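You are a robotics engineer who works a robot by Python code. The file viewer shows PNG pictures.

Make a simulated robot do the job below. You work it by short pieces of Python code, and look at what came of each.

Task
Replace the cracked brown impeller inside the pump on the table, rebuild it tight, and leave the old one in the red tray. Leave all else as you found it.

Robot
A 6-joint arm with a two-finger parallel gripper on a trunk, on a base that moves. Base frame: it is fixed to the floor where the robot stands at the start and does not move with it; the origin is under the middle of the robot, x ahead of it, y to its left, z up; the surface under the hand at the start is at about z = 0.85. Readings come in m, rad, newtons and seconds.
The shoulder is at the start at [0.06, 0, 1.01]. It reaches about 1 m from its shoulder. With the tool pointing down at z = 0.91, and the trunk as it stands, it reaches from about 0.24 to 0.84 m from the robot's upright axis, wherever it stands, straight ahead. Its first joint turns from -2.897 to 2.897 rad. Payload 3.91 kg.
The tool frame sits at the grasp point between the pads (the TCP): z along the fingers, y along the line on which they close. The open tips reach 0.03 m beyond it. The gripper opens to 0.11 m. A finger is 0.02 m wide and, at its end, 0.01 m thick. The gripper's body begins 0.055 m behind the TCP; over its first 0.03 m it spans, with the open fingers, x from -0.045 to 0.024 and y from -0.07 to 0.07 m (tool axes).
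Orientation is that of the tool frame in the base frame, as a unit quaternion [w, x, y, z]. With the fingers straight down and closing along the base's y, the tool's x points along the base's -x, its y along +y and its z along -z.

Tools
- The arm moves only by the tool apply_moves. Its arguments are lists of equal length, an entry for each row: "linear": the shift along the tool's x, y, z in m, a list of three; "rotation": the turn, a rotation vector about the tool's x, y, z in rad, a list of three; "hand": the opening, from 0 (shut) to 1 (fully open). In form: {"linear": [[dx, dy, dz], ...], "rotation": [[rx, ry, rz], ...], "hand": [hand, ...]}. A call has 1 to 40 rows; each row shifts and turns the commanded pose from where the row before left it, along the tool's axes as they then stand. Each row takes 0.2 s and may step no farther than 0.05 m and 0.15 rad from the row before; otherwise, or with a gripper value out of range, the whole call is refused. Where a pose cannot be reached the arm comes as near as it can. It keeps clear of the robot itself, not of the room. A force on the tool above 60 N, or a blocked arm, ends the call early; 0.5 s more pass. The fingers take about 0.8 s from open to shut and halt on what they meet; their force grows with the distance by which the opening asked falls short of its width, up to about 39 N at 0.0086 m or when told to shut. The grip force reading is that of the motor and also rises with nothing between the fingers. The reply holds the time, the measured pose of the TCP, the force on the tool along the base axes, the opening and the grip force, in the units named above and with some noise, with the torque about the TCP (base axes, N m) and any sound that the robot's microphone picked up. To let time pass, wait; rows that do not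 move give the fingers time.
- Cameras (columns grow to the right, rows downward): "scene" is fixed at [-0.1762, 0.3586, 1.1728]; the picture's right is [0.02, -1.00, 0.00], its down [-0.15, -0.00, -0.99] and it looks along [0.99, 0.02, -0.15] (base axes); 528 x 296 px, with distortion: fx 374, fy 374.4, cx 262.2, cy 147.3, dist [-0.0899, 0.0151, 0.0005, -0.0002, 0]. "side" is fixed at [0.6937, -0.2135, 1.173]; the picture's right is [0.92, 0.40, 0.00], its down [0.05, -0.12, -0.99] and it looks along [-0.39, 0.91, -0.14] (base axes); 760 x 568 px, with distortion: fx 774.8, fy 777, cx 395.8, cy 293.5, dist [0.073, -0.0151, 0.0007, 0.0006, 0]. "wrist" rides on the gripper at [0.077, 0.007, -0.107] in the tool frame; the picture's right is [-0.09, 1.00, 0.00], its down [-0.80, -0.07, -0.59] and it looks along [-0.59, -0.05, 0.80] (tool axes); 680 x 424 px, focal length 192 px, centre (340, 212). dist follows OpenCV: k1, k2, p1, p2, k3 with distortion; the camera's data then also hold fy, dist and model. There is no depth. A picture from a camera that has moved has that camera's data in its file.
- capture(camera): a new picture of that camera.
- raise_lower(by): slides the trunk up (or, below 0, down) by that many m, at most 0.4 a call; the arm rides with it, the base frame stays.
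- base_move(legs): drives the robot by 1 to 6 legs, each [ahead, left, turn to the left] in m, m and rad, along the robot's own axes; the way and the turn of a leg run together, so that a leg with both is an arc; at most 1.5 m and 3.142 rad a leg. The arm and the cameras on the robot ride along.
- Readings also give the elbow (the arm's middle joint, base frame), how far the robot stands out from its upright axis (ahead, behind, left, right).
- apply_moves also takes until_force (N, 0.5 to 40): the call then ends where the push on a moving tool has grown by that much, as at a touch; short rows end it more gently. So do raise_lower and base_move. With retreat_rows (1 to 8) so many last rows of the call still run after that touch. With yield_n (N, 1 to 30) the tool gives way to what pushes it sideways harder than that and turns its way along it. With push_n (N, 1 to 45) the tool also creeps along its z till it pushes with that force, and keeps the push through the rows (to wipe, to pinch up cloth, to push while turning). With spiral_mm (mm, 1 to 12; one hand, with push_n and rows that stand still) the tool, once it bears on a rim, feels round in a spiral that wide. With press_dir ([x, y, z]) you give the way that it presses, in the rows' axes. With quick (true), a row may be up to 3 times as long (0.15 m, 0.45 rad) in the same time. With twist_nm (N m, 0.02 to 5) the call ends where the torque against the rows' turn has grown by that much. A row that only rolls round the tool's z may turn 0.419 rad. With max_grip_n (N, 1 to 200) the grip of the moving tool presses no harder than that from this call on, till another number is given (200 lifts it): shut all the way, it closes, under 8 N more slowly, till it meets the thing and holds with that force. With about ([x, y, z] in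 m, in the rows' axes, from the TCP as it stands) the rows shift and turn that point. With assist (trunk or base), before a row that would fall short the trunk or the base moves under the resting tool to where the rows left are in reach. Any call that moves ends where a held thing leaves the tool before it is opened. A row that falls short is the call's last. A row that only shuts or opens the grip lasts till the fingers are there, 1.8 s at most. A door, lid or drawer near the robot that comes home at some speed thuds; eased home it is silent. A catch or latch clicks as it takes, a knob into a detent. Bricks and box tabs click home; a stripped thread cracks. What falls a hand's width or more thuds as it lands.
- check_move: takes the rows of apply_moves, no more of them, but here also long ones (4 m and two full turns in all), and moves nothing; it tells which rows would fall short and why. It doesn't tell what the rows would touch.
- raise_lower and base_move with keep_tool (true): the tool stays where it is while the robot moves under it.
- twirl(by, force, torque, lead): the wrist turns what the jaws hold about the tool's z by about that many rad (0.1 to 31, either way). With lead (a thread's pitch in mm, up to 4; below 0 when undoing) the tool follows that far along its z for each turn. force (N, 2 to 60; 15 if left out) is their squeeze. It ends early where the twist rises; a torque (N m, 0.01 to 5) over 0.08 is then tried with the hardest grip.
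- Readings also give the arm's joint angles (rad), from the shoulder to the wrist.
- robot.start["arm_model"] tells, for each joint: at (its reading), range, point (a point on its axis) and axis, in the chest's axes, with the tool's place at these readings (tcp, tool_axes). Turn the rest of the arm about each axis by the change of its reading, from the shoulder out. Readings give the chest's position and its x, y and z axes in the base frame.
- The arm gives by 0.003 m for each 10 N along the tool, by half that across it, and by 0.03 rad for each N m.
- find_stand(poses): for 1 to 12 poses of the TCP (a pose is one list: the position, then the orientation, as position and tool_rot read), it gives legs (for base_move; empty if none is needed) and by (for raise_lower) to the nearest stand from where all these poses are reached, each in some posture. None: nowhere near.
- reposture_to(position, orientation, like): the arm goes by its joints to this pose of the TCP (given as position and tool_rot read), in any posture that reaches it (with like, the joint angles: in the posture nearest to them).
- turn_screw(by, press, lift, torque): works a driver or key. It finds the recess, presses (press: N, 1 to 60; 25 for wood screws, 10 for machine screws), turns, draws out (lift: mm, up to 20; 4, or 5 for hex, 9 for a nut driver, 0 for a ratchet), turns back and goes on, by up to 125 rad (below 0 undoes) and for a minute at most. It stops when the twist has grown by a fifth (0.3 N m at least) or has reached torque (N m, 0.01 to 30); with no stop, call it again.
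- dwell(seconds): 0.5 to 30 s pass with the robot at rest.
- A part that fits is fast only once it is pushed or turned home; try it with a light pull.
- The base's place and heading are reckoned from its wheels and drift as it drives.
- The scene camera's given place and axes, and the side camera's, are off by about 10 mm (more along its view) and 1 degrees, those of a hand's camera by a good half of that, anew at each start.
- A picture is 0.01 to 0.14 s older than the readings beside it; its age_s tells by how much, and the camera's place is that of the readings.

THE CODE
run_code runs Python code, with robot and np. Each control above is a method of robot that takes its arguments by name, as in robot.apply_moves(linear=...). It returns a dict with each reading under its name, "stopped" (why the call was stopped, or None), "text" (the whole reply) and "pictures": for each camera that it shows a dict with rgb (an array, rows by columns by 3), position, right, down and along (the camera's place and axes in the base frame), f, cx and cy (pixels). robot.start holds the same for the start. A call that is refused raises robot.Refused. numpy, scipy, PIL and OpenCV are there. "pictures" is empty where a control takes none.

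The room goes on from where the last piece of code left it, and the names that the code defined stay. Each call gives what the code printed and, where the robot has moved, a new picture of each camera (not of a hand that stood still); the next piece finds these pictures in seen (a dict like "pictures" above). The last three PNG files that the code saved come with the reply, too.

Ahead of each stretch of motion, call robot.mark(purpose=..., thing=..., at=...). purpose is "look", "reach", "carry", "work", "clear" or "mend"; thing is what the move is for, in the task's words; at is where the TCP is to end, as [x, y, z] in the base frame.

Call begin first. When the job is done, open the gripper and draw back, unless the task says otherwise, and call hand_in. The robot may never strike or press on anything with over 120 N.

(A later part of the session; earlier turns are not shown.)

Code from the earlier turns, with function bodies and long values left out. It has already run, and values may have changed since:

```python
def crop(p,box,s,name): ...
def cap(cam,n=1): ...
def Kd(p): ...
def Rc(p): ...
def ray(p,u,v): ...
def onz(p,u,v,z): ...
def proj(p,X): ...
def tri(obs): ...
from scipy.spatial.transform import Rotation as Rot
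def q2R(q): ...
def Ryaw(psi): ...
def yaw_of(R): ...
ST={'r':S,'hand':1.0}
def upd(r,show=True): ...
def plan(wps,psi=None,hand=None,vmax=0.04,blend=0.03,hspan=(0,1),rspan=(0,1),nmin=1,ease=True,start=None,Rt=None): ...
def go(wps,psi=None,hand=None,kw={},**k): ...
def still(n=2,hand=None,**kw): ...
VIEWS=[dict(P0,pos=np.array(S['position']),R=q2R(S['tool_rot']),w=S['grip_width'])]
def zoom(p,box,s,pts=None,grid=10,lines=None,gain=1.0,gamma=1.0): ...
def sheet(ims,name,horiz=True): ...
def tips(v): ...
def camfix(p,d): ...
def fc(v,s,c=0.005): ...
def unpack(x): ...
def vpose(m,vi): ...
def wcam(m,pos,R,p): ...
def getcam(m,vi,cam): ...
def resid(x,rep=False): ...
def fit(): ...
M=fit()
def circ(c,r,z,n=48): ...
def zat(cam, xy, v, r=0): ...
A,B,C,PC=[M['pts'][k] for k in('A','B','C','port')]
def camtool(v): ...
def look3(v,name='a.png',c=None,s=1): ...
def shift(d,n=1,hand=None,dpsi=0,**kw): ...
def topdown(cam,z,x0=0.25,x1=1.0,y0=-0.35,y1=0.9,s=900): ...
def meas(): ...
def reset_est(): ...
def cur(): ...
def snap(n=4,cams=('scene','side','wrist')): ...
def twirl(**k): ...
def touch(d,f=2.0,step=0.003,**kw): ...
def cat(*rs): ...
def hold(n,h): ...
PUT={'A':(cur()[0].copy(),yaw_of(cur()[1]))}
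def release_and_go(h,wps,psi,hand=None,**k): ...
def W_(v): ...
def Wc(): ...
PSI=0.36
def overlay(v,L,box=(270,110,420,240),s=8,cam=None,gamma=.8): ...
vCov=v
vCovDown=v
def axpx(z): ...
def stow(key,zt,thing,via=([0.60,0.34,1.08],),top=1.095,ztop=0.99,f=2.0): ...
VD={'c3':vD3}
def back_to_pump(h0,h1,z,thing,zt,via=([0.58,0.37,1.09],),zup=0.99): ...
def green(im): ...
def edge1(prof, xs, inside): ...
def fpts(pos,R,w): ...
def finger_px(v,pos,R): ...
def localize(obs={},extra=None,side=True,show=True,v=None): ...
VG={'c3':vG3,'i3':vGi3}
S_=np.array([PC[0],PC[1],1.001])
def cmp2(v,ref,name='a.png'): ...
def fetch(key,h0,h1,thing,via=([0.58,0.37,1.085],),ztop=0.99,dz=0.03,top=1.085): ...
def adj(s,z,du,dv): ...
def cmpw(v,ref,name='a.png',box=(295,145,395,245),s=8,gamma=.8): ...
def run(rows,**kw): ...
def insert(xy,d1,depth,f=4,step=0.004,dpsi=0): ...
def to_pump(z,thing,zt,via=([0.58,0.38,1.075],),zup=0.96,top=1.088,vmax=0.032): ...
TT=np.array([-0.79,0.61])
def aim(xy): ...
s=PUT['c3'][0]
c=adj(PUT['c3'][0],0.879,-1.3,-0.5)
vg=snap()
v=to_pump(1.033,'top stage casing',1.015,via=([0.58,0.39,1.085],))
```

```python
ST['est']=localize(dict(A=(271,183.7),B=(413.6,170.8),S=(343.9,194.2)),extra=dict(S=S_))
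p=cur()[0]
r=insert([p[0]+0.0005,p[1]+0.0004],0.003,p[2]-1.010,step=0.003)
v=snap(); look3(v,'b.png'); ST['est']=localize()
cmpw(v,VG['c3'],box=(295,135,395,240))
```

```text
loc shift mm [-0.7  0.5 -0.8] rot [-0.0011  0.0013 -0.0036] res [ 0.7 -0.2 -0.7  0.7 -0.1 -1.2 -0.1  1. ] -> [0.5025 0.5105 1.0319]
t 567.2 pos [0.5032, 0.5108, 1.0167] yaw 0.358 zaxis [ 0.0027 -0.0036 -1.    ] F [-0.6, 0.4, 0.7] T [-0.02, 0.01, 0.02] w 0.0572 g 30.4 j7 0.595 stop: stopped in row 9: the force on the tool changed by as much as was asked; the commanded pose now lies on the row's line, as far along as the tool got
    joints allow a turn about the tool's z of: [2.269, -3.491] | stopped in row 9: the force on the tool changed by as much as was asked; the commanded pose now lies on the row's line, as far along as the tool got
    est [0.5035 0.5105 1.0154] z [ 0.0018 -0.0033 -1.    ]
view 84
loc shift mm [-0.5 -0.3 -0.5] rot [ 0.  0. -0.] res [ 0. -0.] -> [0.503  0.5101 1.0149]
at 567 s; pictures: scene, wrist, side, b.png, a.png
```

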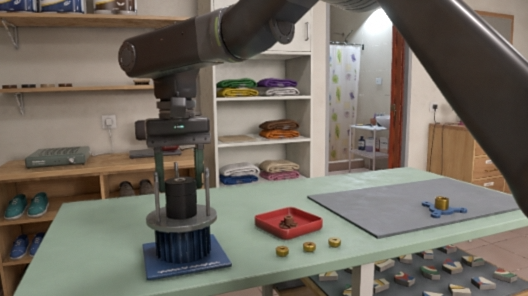

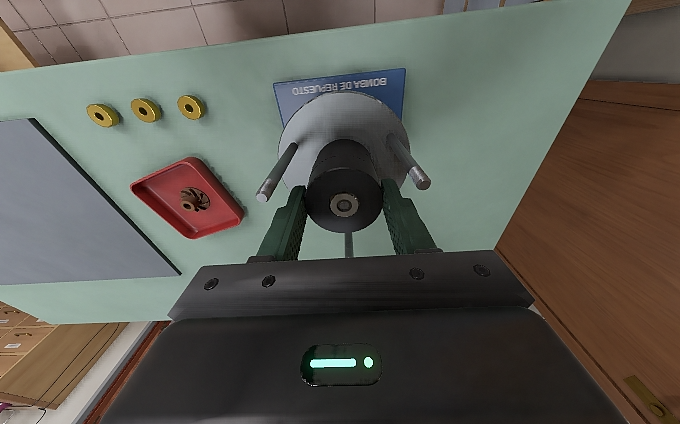

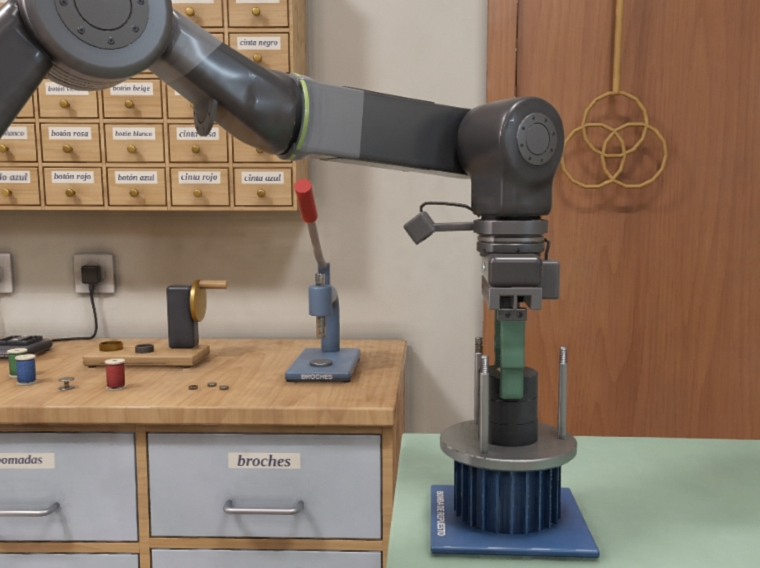

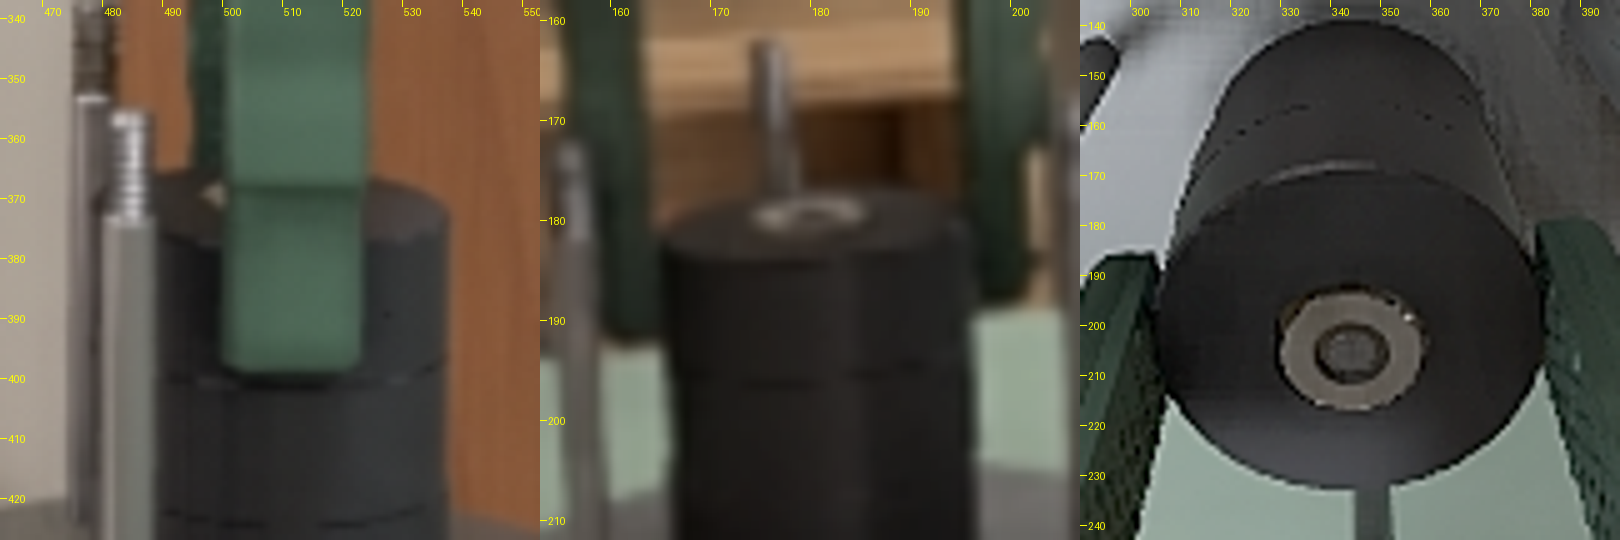

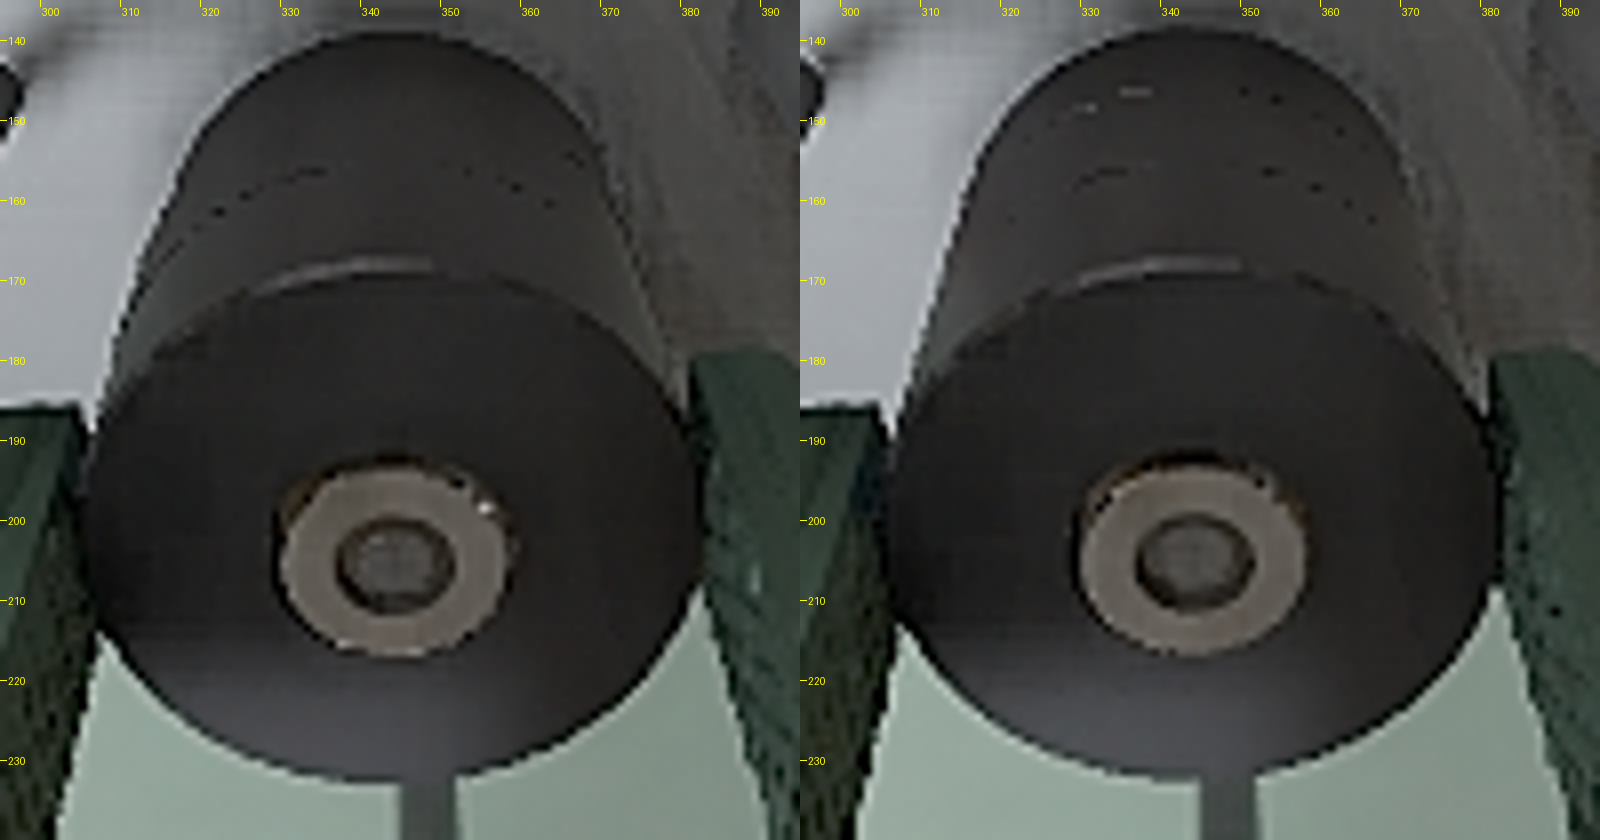

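```python
v=fetch('cover',0.60,0.42,'pump cover',via=([0.58,0.34,1.075],),ztop=1.0,dz=0.034)
s=PUT['cover'][0]
ears=[s+Rot.from_euler('z',a).apply([0.0521,0,0]) for a in(-1.7332,-1.7332+2.0944,-1.7332+4.1888)]
sheet([overlay(v,[circ(s,.0165,0.8915),circ(s,.0113,0.8915)]+[circ(e,.005,0.866) for e in ears],box=(265,120,425,235),s=9)],'a.png')
```

```text
t 572.6 pos [0.7248, -0.0894, 0.9356] yaw 0.360 zaxis [ 0.0016  0.0023 -1.    ] F [0.6, 0.5, 0.1] T [-0.01, -0.03, 0.01] w 0.0465 g 0.0 j7 -0.396 stop: None
    joints allow a turn about the tool's z of: [3.316, -2.618]
    miss mm [ 1.3  0.3 -0.3] rot [ 0.0025 -0.0015  0.0006]
    est [ 0.7249 -0.0901  0.9353] z [ 8.0e-04  1.2e-03 -1.0e+00]
view 85
at 573 s; pictures: scene, wrist, side, a.png
```

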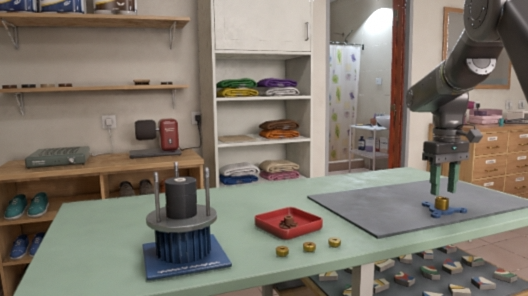

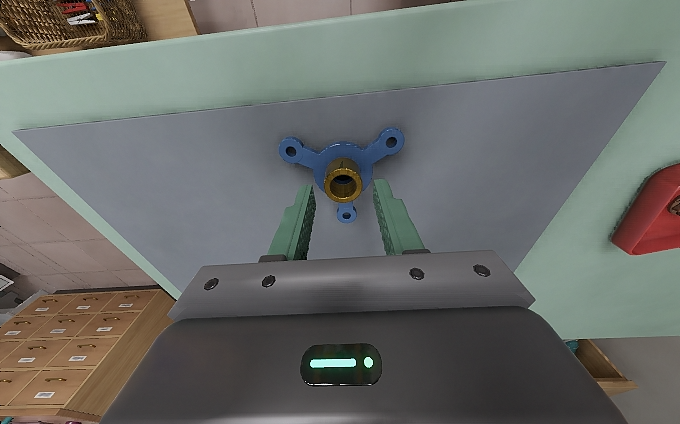

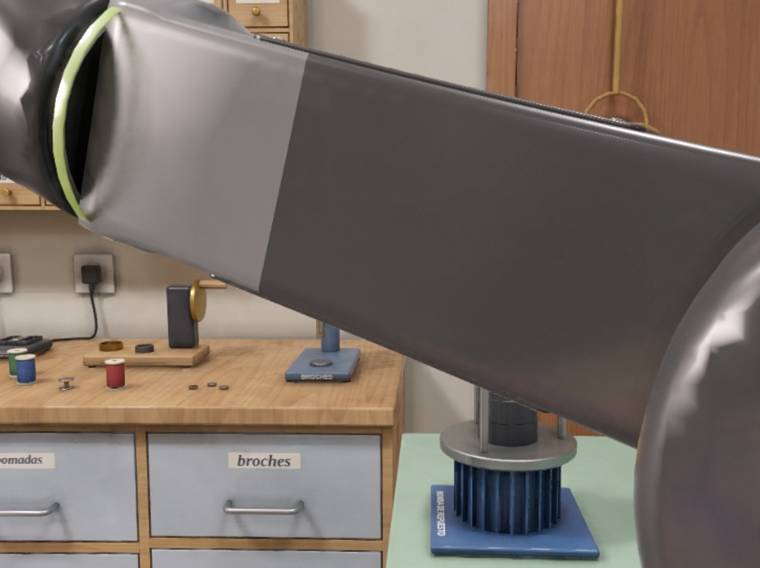

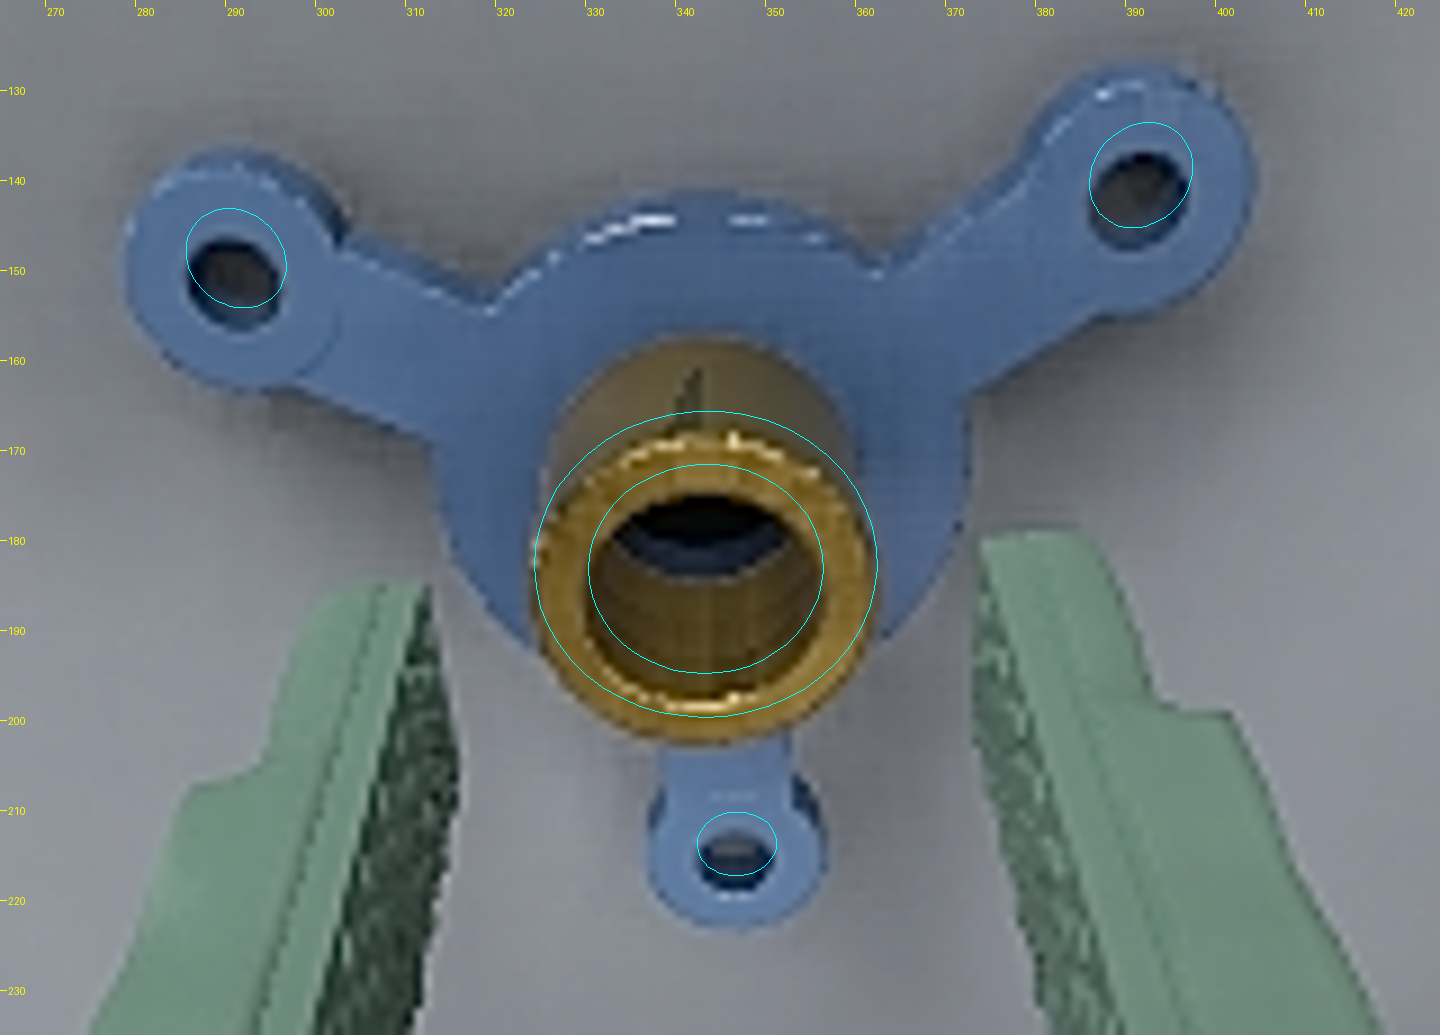

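```python
c=adj(PUT['cover'][0],0.8915,-0.1,2.6)
r=go([[c[0],c[1],0.9012]],PSI,0.39,vmax=0.013)
r=still(2,hand=0.0,max_grip_n=36)
vg=snap(); cmpw(vg,vCovDown,'b.png',box=(260,130,425,255),s=5,gamma=1.0)
v=to_pump(1.079,'pump cover',1.045,via=([0.60,0.34,1.10],),top=1.10,zup=0.98)
sheet([overlay(v,[circ(n,.0035,1.0257) for n in(A,B,C)],box=(255,120,435,265))],'c.png')
sheet([zoom(x['side'],(460,300,590,385),8,gamma=.8) for x in(v,vCov)],'a.png',False)
```

```text
t 573.8 pos [0.7265, -0.0892, 0.8999] yaw 0.360 zaxis [-0.0027  0.0036 -1.    ] F [0.3, 0.0, 0.2] T [-0.01, 0.02, 0.0] w 0.0431 g 0.0 j7 -0.396 stop: None
    joints allow a turn about the tool's z of: [3.316, -2.618]
    miss mm [ 0.2  0.  -1.4] rot [0.0036 0.0019 0.0005]
    est [ 0.7266 -0.0897  0.9007] z [-6.0e-04  1.2e-03 -1.0e+00]
t 575.0 pos [0.7276, -0.089, 0.8999] yaw 0.360 zaxis [-0.0047  0.0032 -1.    ] F [-1.3, 1.2, 0.8] T [-0.33, 0.12, -0.13] w 0.0335 g 38.5 j7 -0.396 stop: None
    mean force: [-0.25, -0.12, -0.09] | joints allow a turn about the tool's z of: [3.316, -2.618]
    miss mm [ 0.6  0.8 -1.3] rot [ 0.0019  0.0042 -0.0007]
    est [ 0.7267 -0.0895  0.9003] z [-0.0017  0.0017 -1.    ]
view 86
t 581.2 pos [0.5033, 0.5102, 1.0793] yaw 0.358 zaxis [ 0.0023 -0.0016 -1.    ] F [-0.8, -0.1, -2.3] T [-0.02, 0.06, 0.03] w 0.0335 g 39.6 j7 0.593 stop: None
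    joints allow a turn about the tool's z of: [2.269, -3.491]
    miss mm [ 0.5 -0.8 -0.6] rot [-0.0016 -0.0031 -0.0013]
    est [0.5035 0.5103 1.0786] z [ 8.e-04 -4.e-04 -1.e+00]
view 87
at 581 s; pictures: scene, wrist, side, b.png, c.png, a.png
```

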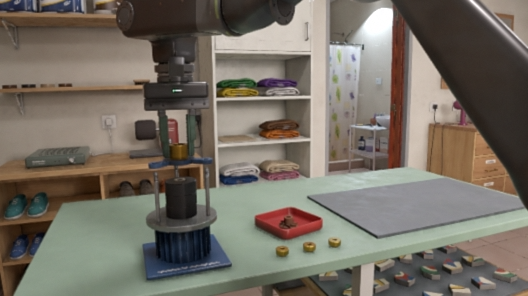

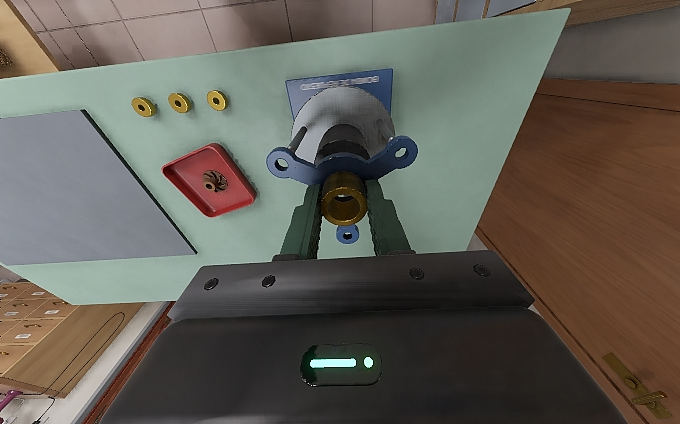

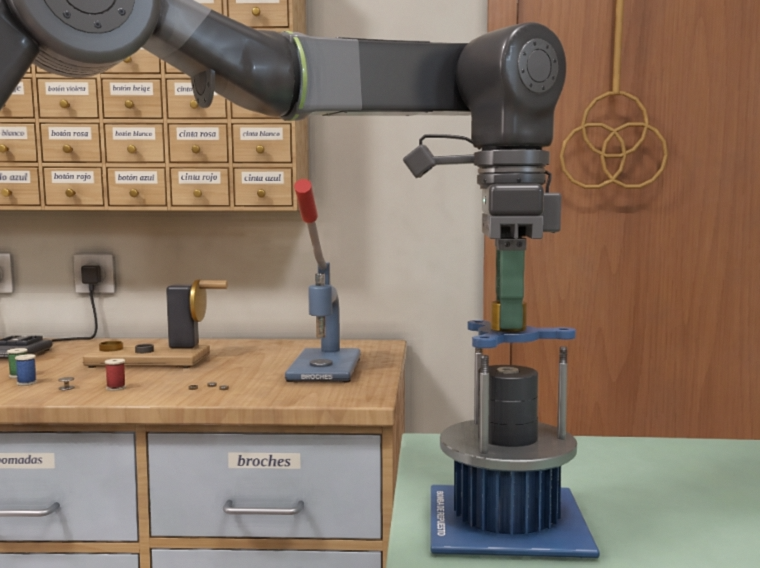

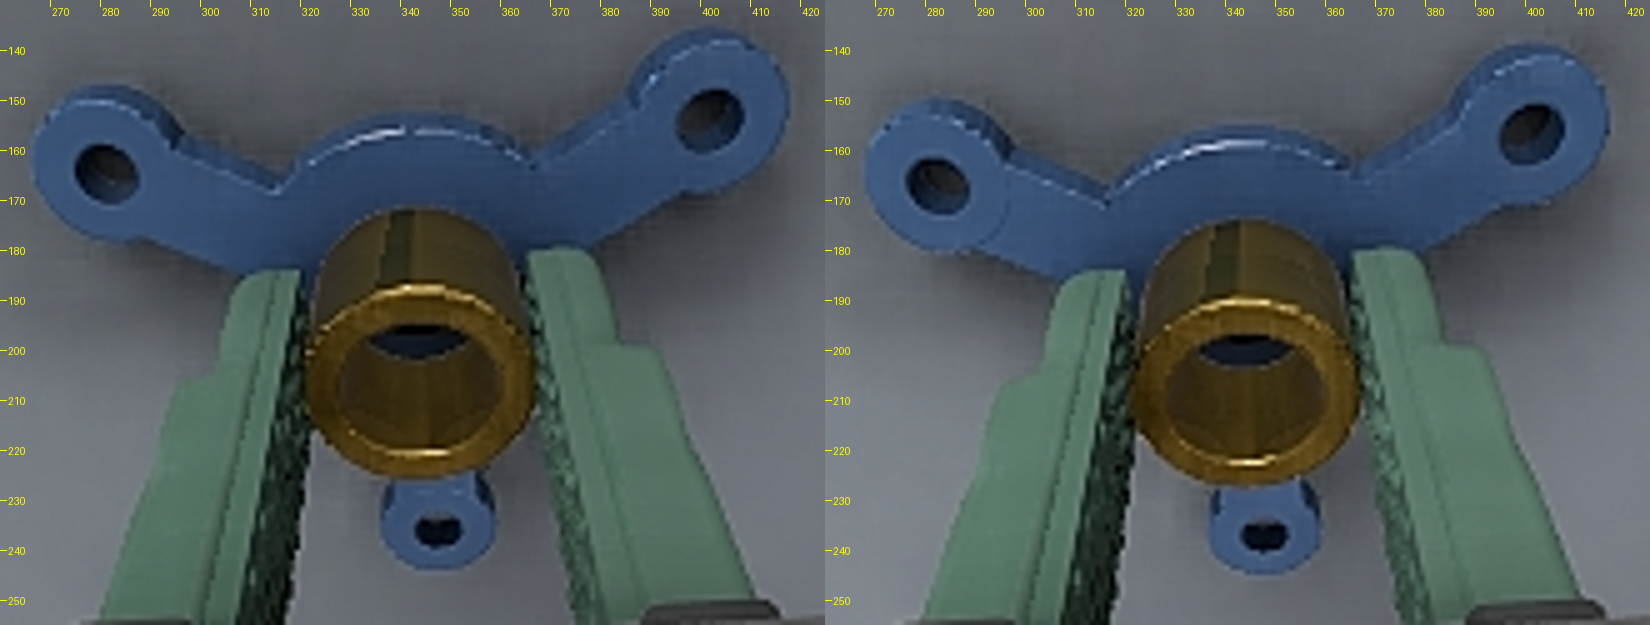

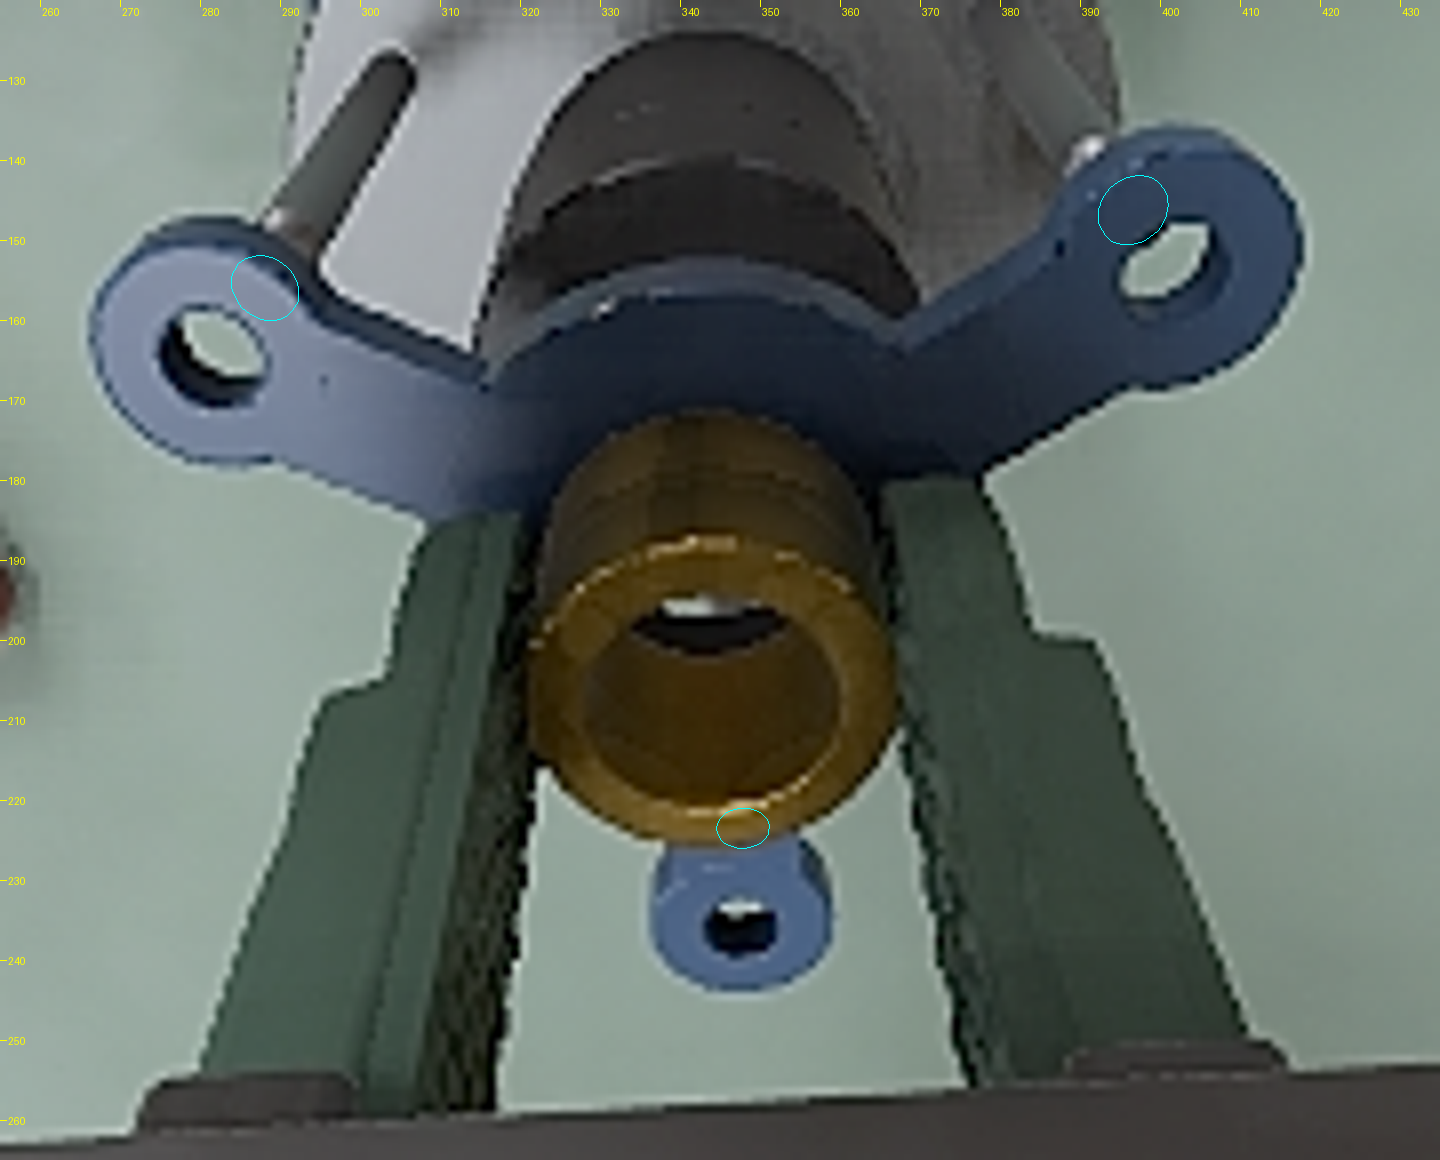

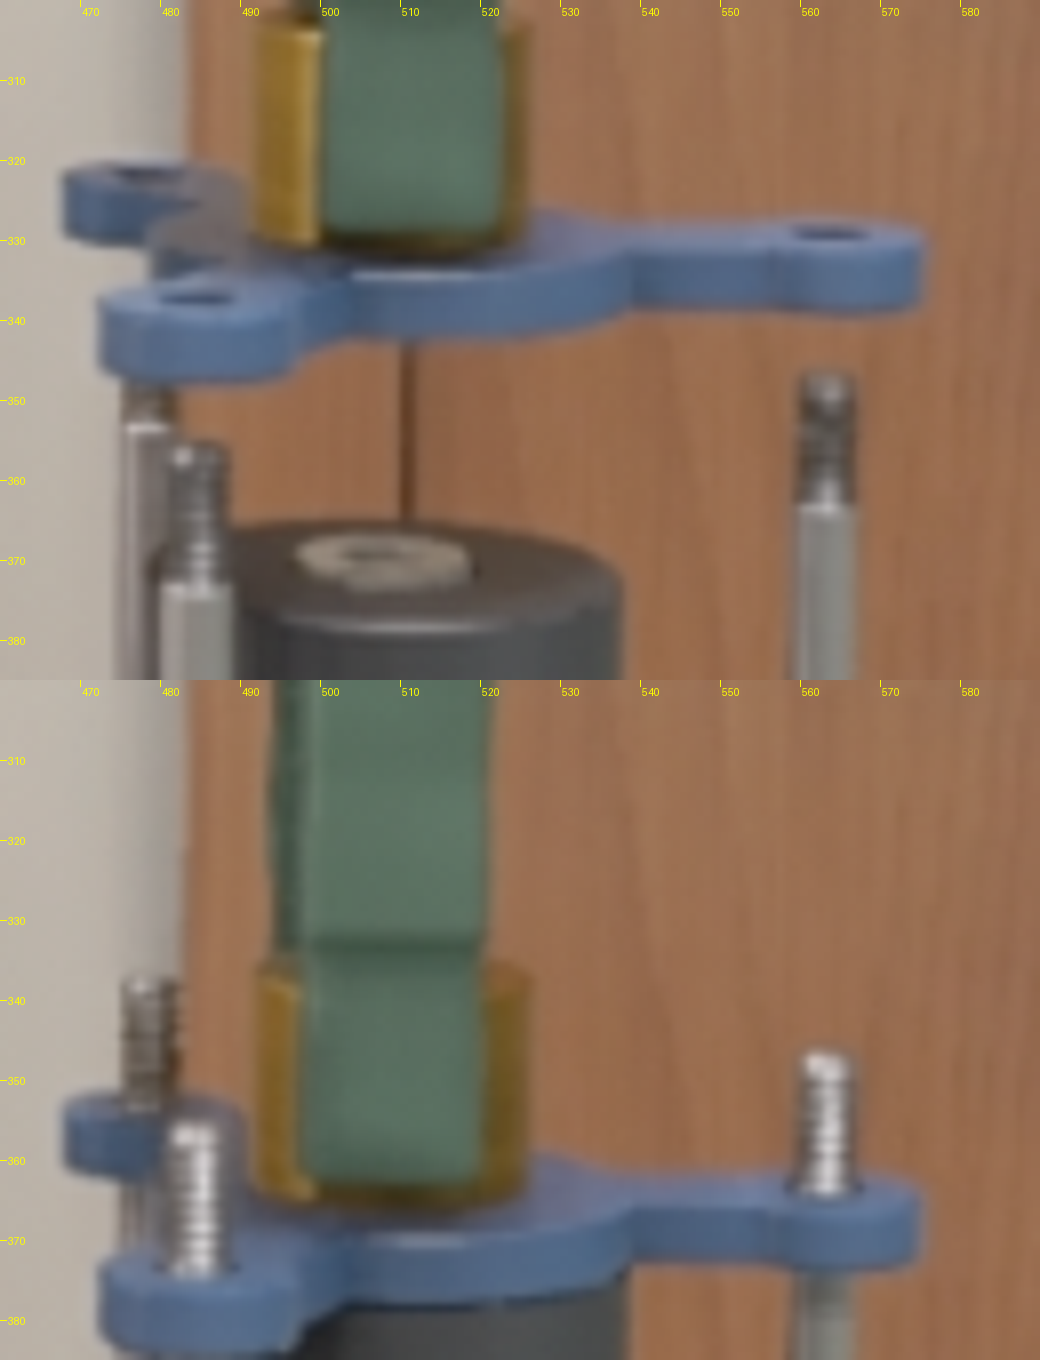

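```python
ST['est']=localize(dict(Ab=(303.6,129.6)),extra=dict(Ab=M['pts']['Ab']))
p,R=cur(); d=R@np.array([0,0.0005,0])
r=insert(p[:2]+d[:2],0.003,p[2]-1.039,f=6,step=0.0035)
v=snap(); ST['est']=localize()
cmpw(v,vCov,'b.png',box=(260,130,425,260),s=5,gamma=.8)
sheet([zoom(x['side'],(460,320,590,395),8,gamma=.8) for x in(v,vCov)],'a.png',False)
```

```text
loc shift mm [-0.1  1.  -0.3] rot [ 0.0003  0.0005 -0.0001] res [ 0.  -0.1 -0.   0. ] -> [0.5034 0.5113 1.0784]
t 584.4 pos [0.5025, 0.5103, 1.0461] yaw 0.356 zaxis [ 0.0043 -0.0013 -1.    ] F [0.7, 0.0, -2.8] T [0.06, 0.01, 0.01] w 0.0335 g 38.9 j7 0.593 stop: stopped in row 13: the force on the tool changed by as much as was asked; the commanded pose now lies on the row's line, as far along as the tool got
    joints allow a turn about the tool's z of: [2.269, -3.491] | stopped in row 13: the force on the tool changed by as much as was asked; the commanded pose now lies on the row's line, as far along as the tool got
    est [0.5026 0.5109 1.0459] z [ 0.0035 -0.0012 -1.    ]
view 88
loc shift mm [ 0.6 -0.1 -0.7] rot [ 0.0001 -0.      0.    ] res [-0. -0.] -> [0.5032 0.5108 1.0452]
at 584 s; pictures: scene, wrist, side, b.png, a.png
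```

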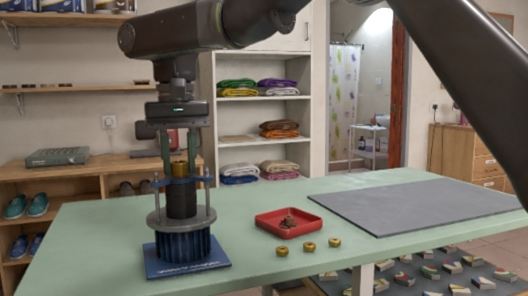

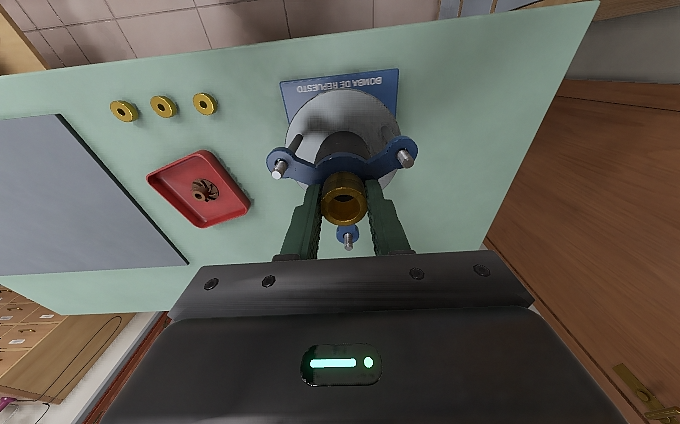

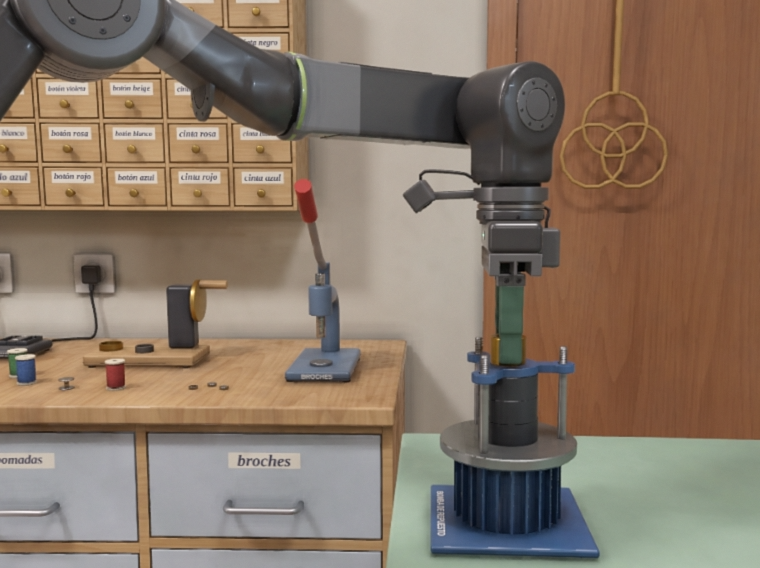

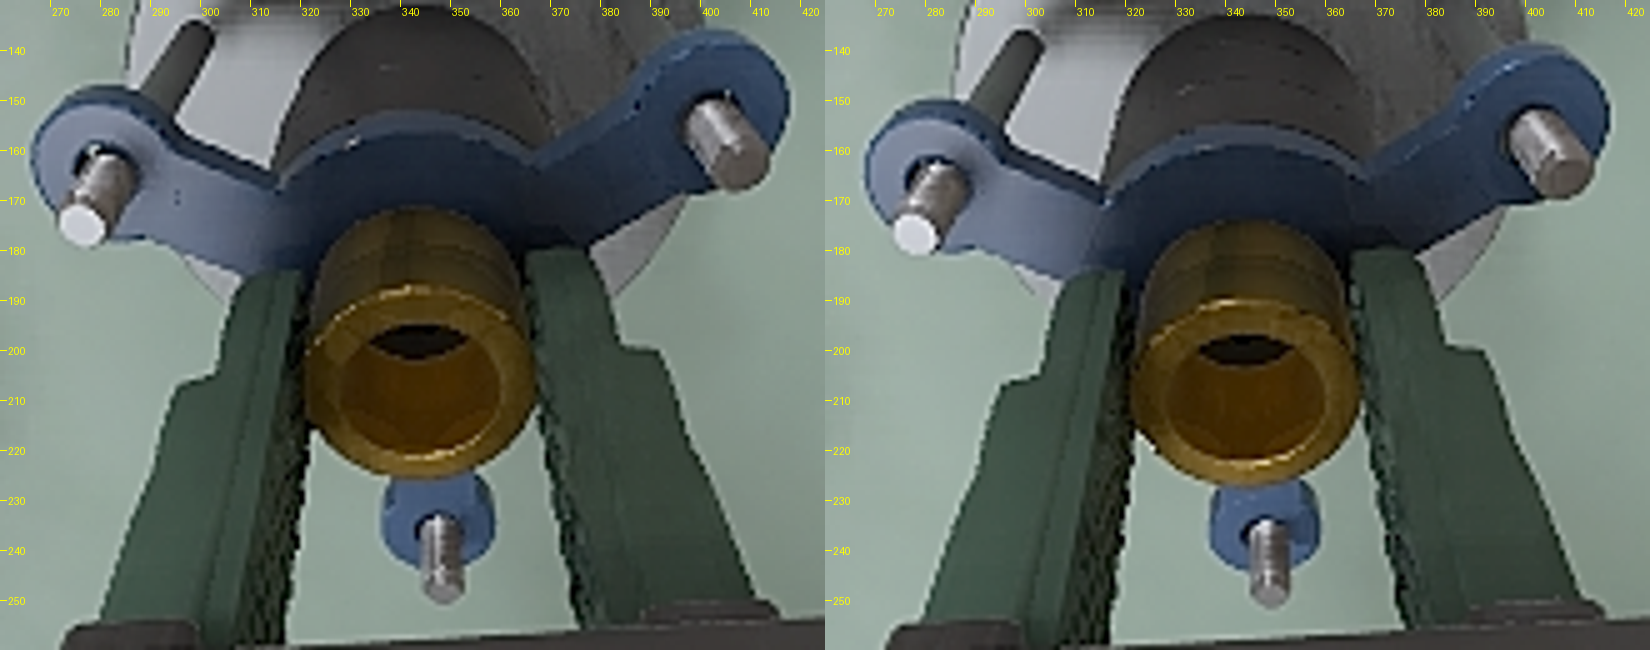

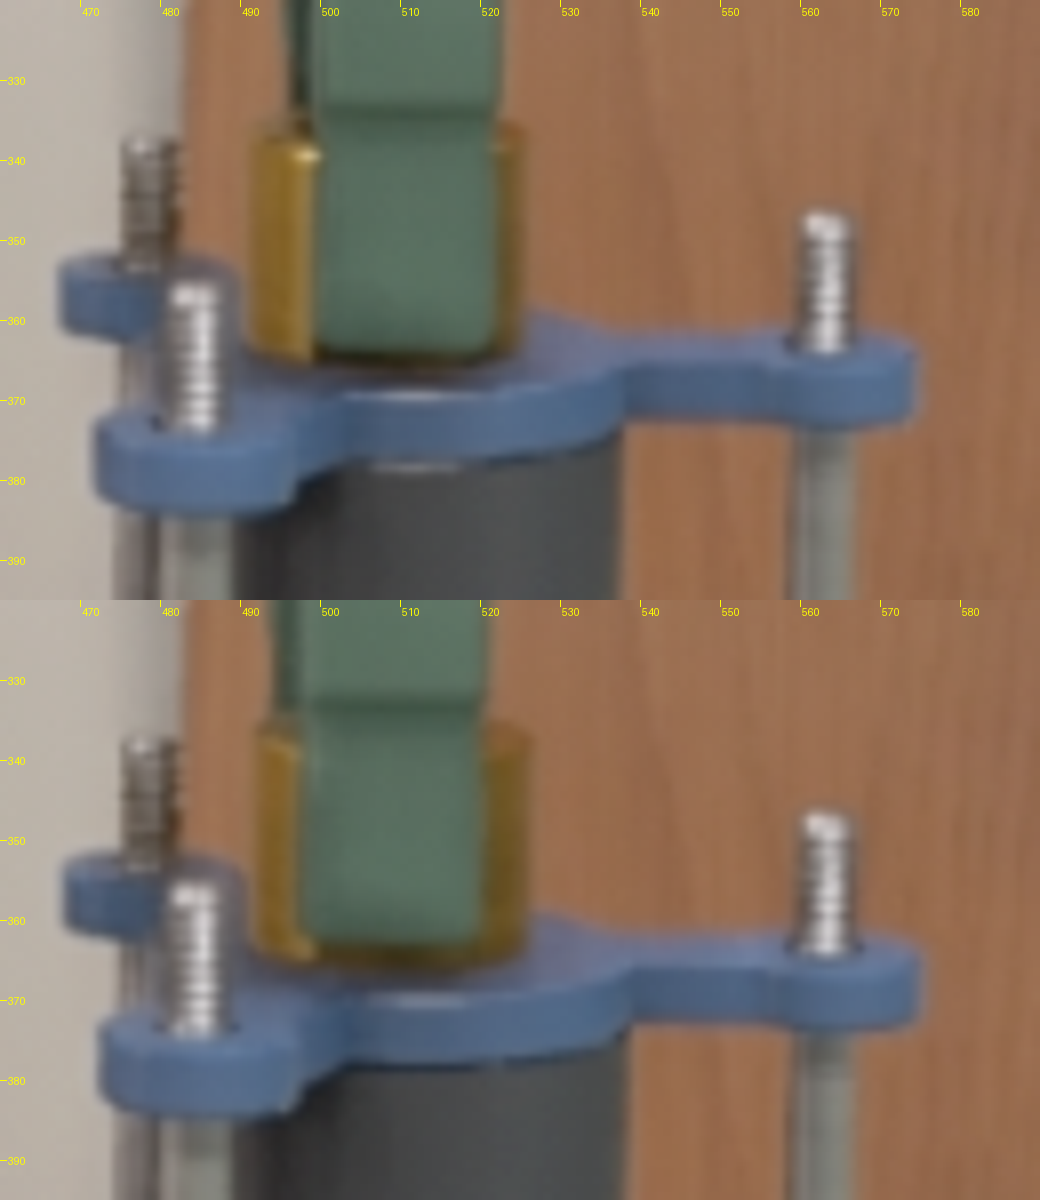

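```python
print(ST, PUT)
v=snap()
look3(v)
```

```text
{'r': {'stopped': "stopped in row 13: the force on the tool changed by as much as was asked; the commanded pose now lies on the row's line, as far along as the tool got", 'text': "time_s: 584.4\nposition: [0.5025, 0.5103, 1.0461]\ntool_rot: [0.002, -0.177, 0.984, -0.001]\nft_force: [0.7, 0.0, -2.8]\nwrist_torque: [0.06, 0.01, 0.01]\ngrip_width: 0.0335\ngrasp_force: 38.9\njoint angles: [-0.953, 0.918, 0.0, 0.677, -0.002, 1.545, 0.593]\nelbow: [0.239, 0.2531, 1.308]\njoints allow a turn about the tool's z of: [2.269, -3.491]\ntrunk travel left (down, up): [-0.425, 0.115]\nrobot x, y, heading: [-0.0004, 0.0024, 0.005]\nstands out: [0.553, 0.28, 0.594, 0.28]\nchest position: [0.0004, 0.0027, 1.0086]\nchest axes: [[1.0, 0.0, -0.0011], [0.0, 1.0, -0.002], [0.0011, 0.002, 1.0]]\nstopped in row 13: the force on the tool changed by as much as was asked; the commanded pose now lies on the row's line, as far along as the tool got", 'time_s': 584.4, 'position': [0.5025, 0.5103, 1.0461], 'tool_rot': [0.002, -0.177, 0.984, -0.001], 'ft_force': [0.7, 0.0, -2.8], 'wrist_torque': [0.06, 0.01, 0.01], 'grip_width': 0.0335, 'grasp_force': 38.9, 'joint angles': [-0.953, 0.918, 0.0, 0.677, -0.002, 1.545, 0.593], 'elbow': [0.239, 0.2531, 1.308], "joints allow a turn about the tool's z of": [2.269, -3.491], 'trunk travel left (down, up)': [-0.425, 0.115], 'robot x, y, heading': [-0.0004, 0.0024, 0.005], 'stands out': [0.553, 0.28, 0.594, 0.28], 'chest position': [0.0004, 0.0027, 1.0086], 'chest axes': [[1.0, 0.0, -0.0011], [0.0, 1.0, -0.002], [0.0011, 0.002, 1.0]], 'stopped in row 13': "the force on the tool changed by as much as was asked; the commanded pose now lies on the row's line, as far along as the tool got", 'pictures': {}}, 'hand':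 0.0, 'est': (array([0.50316512, 0.51077503, 1.04517391]), array([[-0.93630614, -0.3511672 ,  0.00352235],
       [-0.35117285,  0.93630998, -0.00112029],
       [-0.0029046 , -0.00228589, -0.99999317]])), 'n': 1, 'nr': 1, 'meas': (array([0.50259182, 0.51091638, 1.04588923]), array([[-0.93631583, -0.35114141,  0.00351967],
       [-0.35114723,  0.93631951, -0.00118188],
       [-0.00288052, -0.00234254, -0.99999311]]))} {'A': (array([0.50973821, 0.32118309, 0.88144018]), 2.100989671158528), 'B': (array([0.52894731, 0.26678936, 0.88199468]), 2.1054489978910302), 'C': (array([0.54976269, 0.21407018, 0.88055363]), 1.904126394951465), 'cover': (array([ 0.72401481, -0.0903274 ,  0.90144634]), 0.35811064939355), 'c3': (array([0.77197449, 0.03746282, 0.89367545]), 0.36624710231543134), 'i3': (array([0.66574137, 0.00619299, 0.8994307 ]), 0.3577896572813844), 'c2': (array([0.74058143, 0.13189867, 0.89284469]), 0.3618561846908174), 'i2': (array([0.61960502, 0.08885811, 0.89911743]), 0.3586865426628284), 'c1': (array([0.40806089, 0.66481077, 0.88704416]), 0.3636038095674544)}
view 89
at 584 s; pictures: a.png
```

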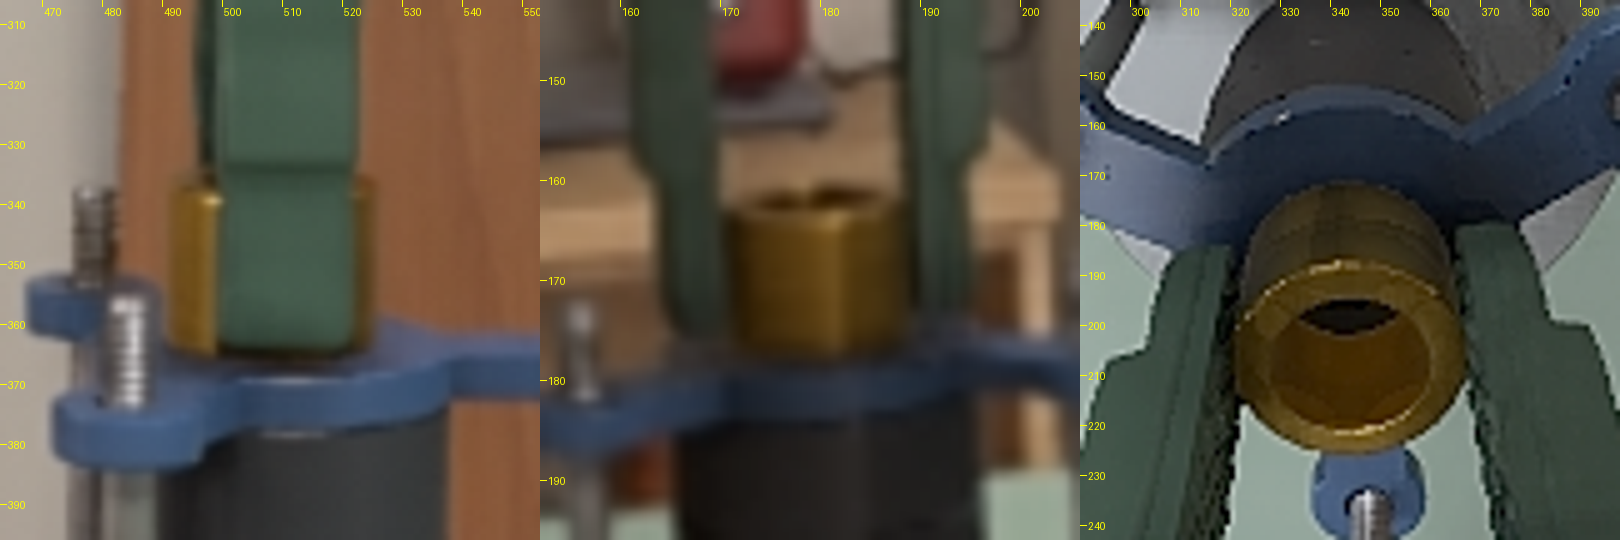

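```python
v=VIEWS[-1]
sheet([zoom(v['side'],(0,0,760,568),1,grid=0),zoom(v['wrist'],(0,0,680,424),1,grid=0)],'a.png')
zoom(v['scene'],(0,0,528,296),3,grid=0).save('b.png')
```

```text
at 584 s; pictures: a.png, b.png
```

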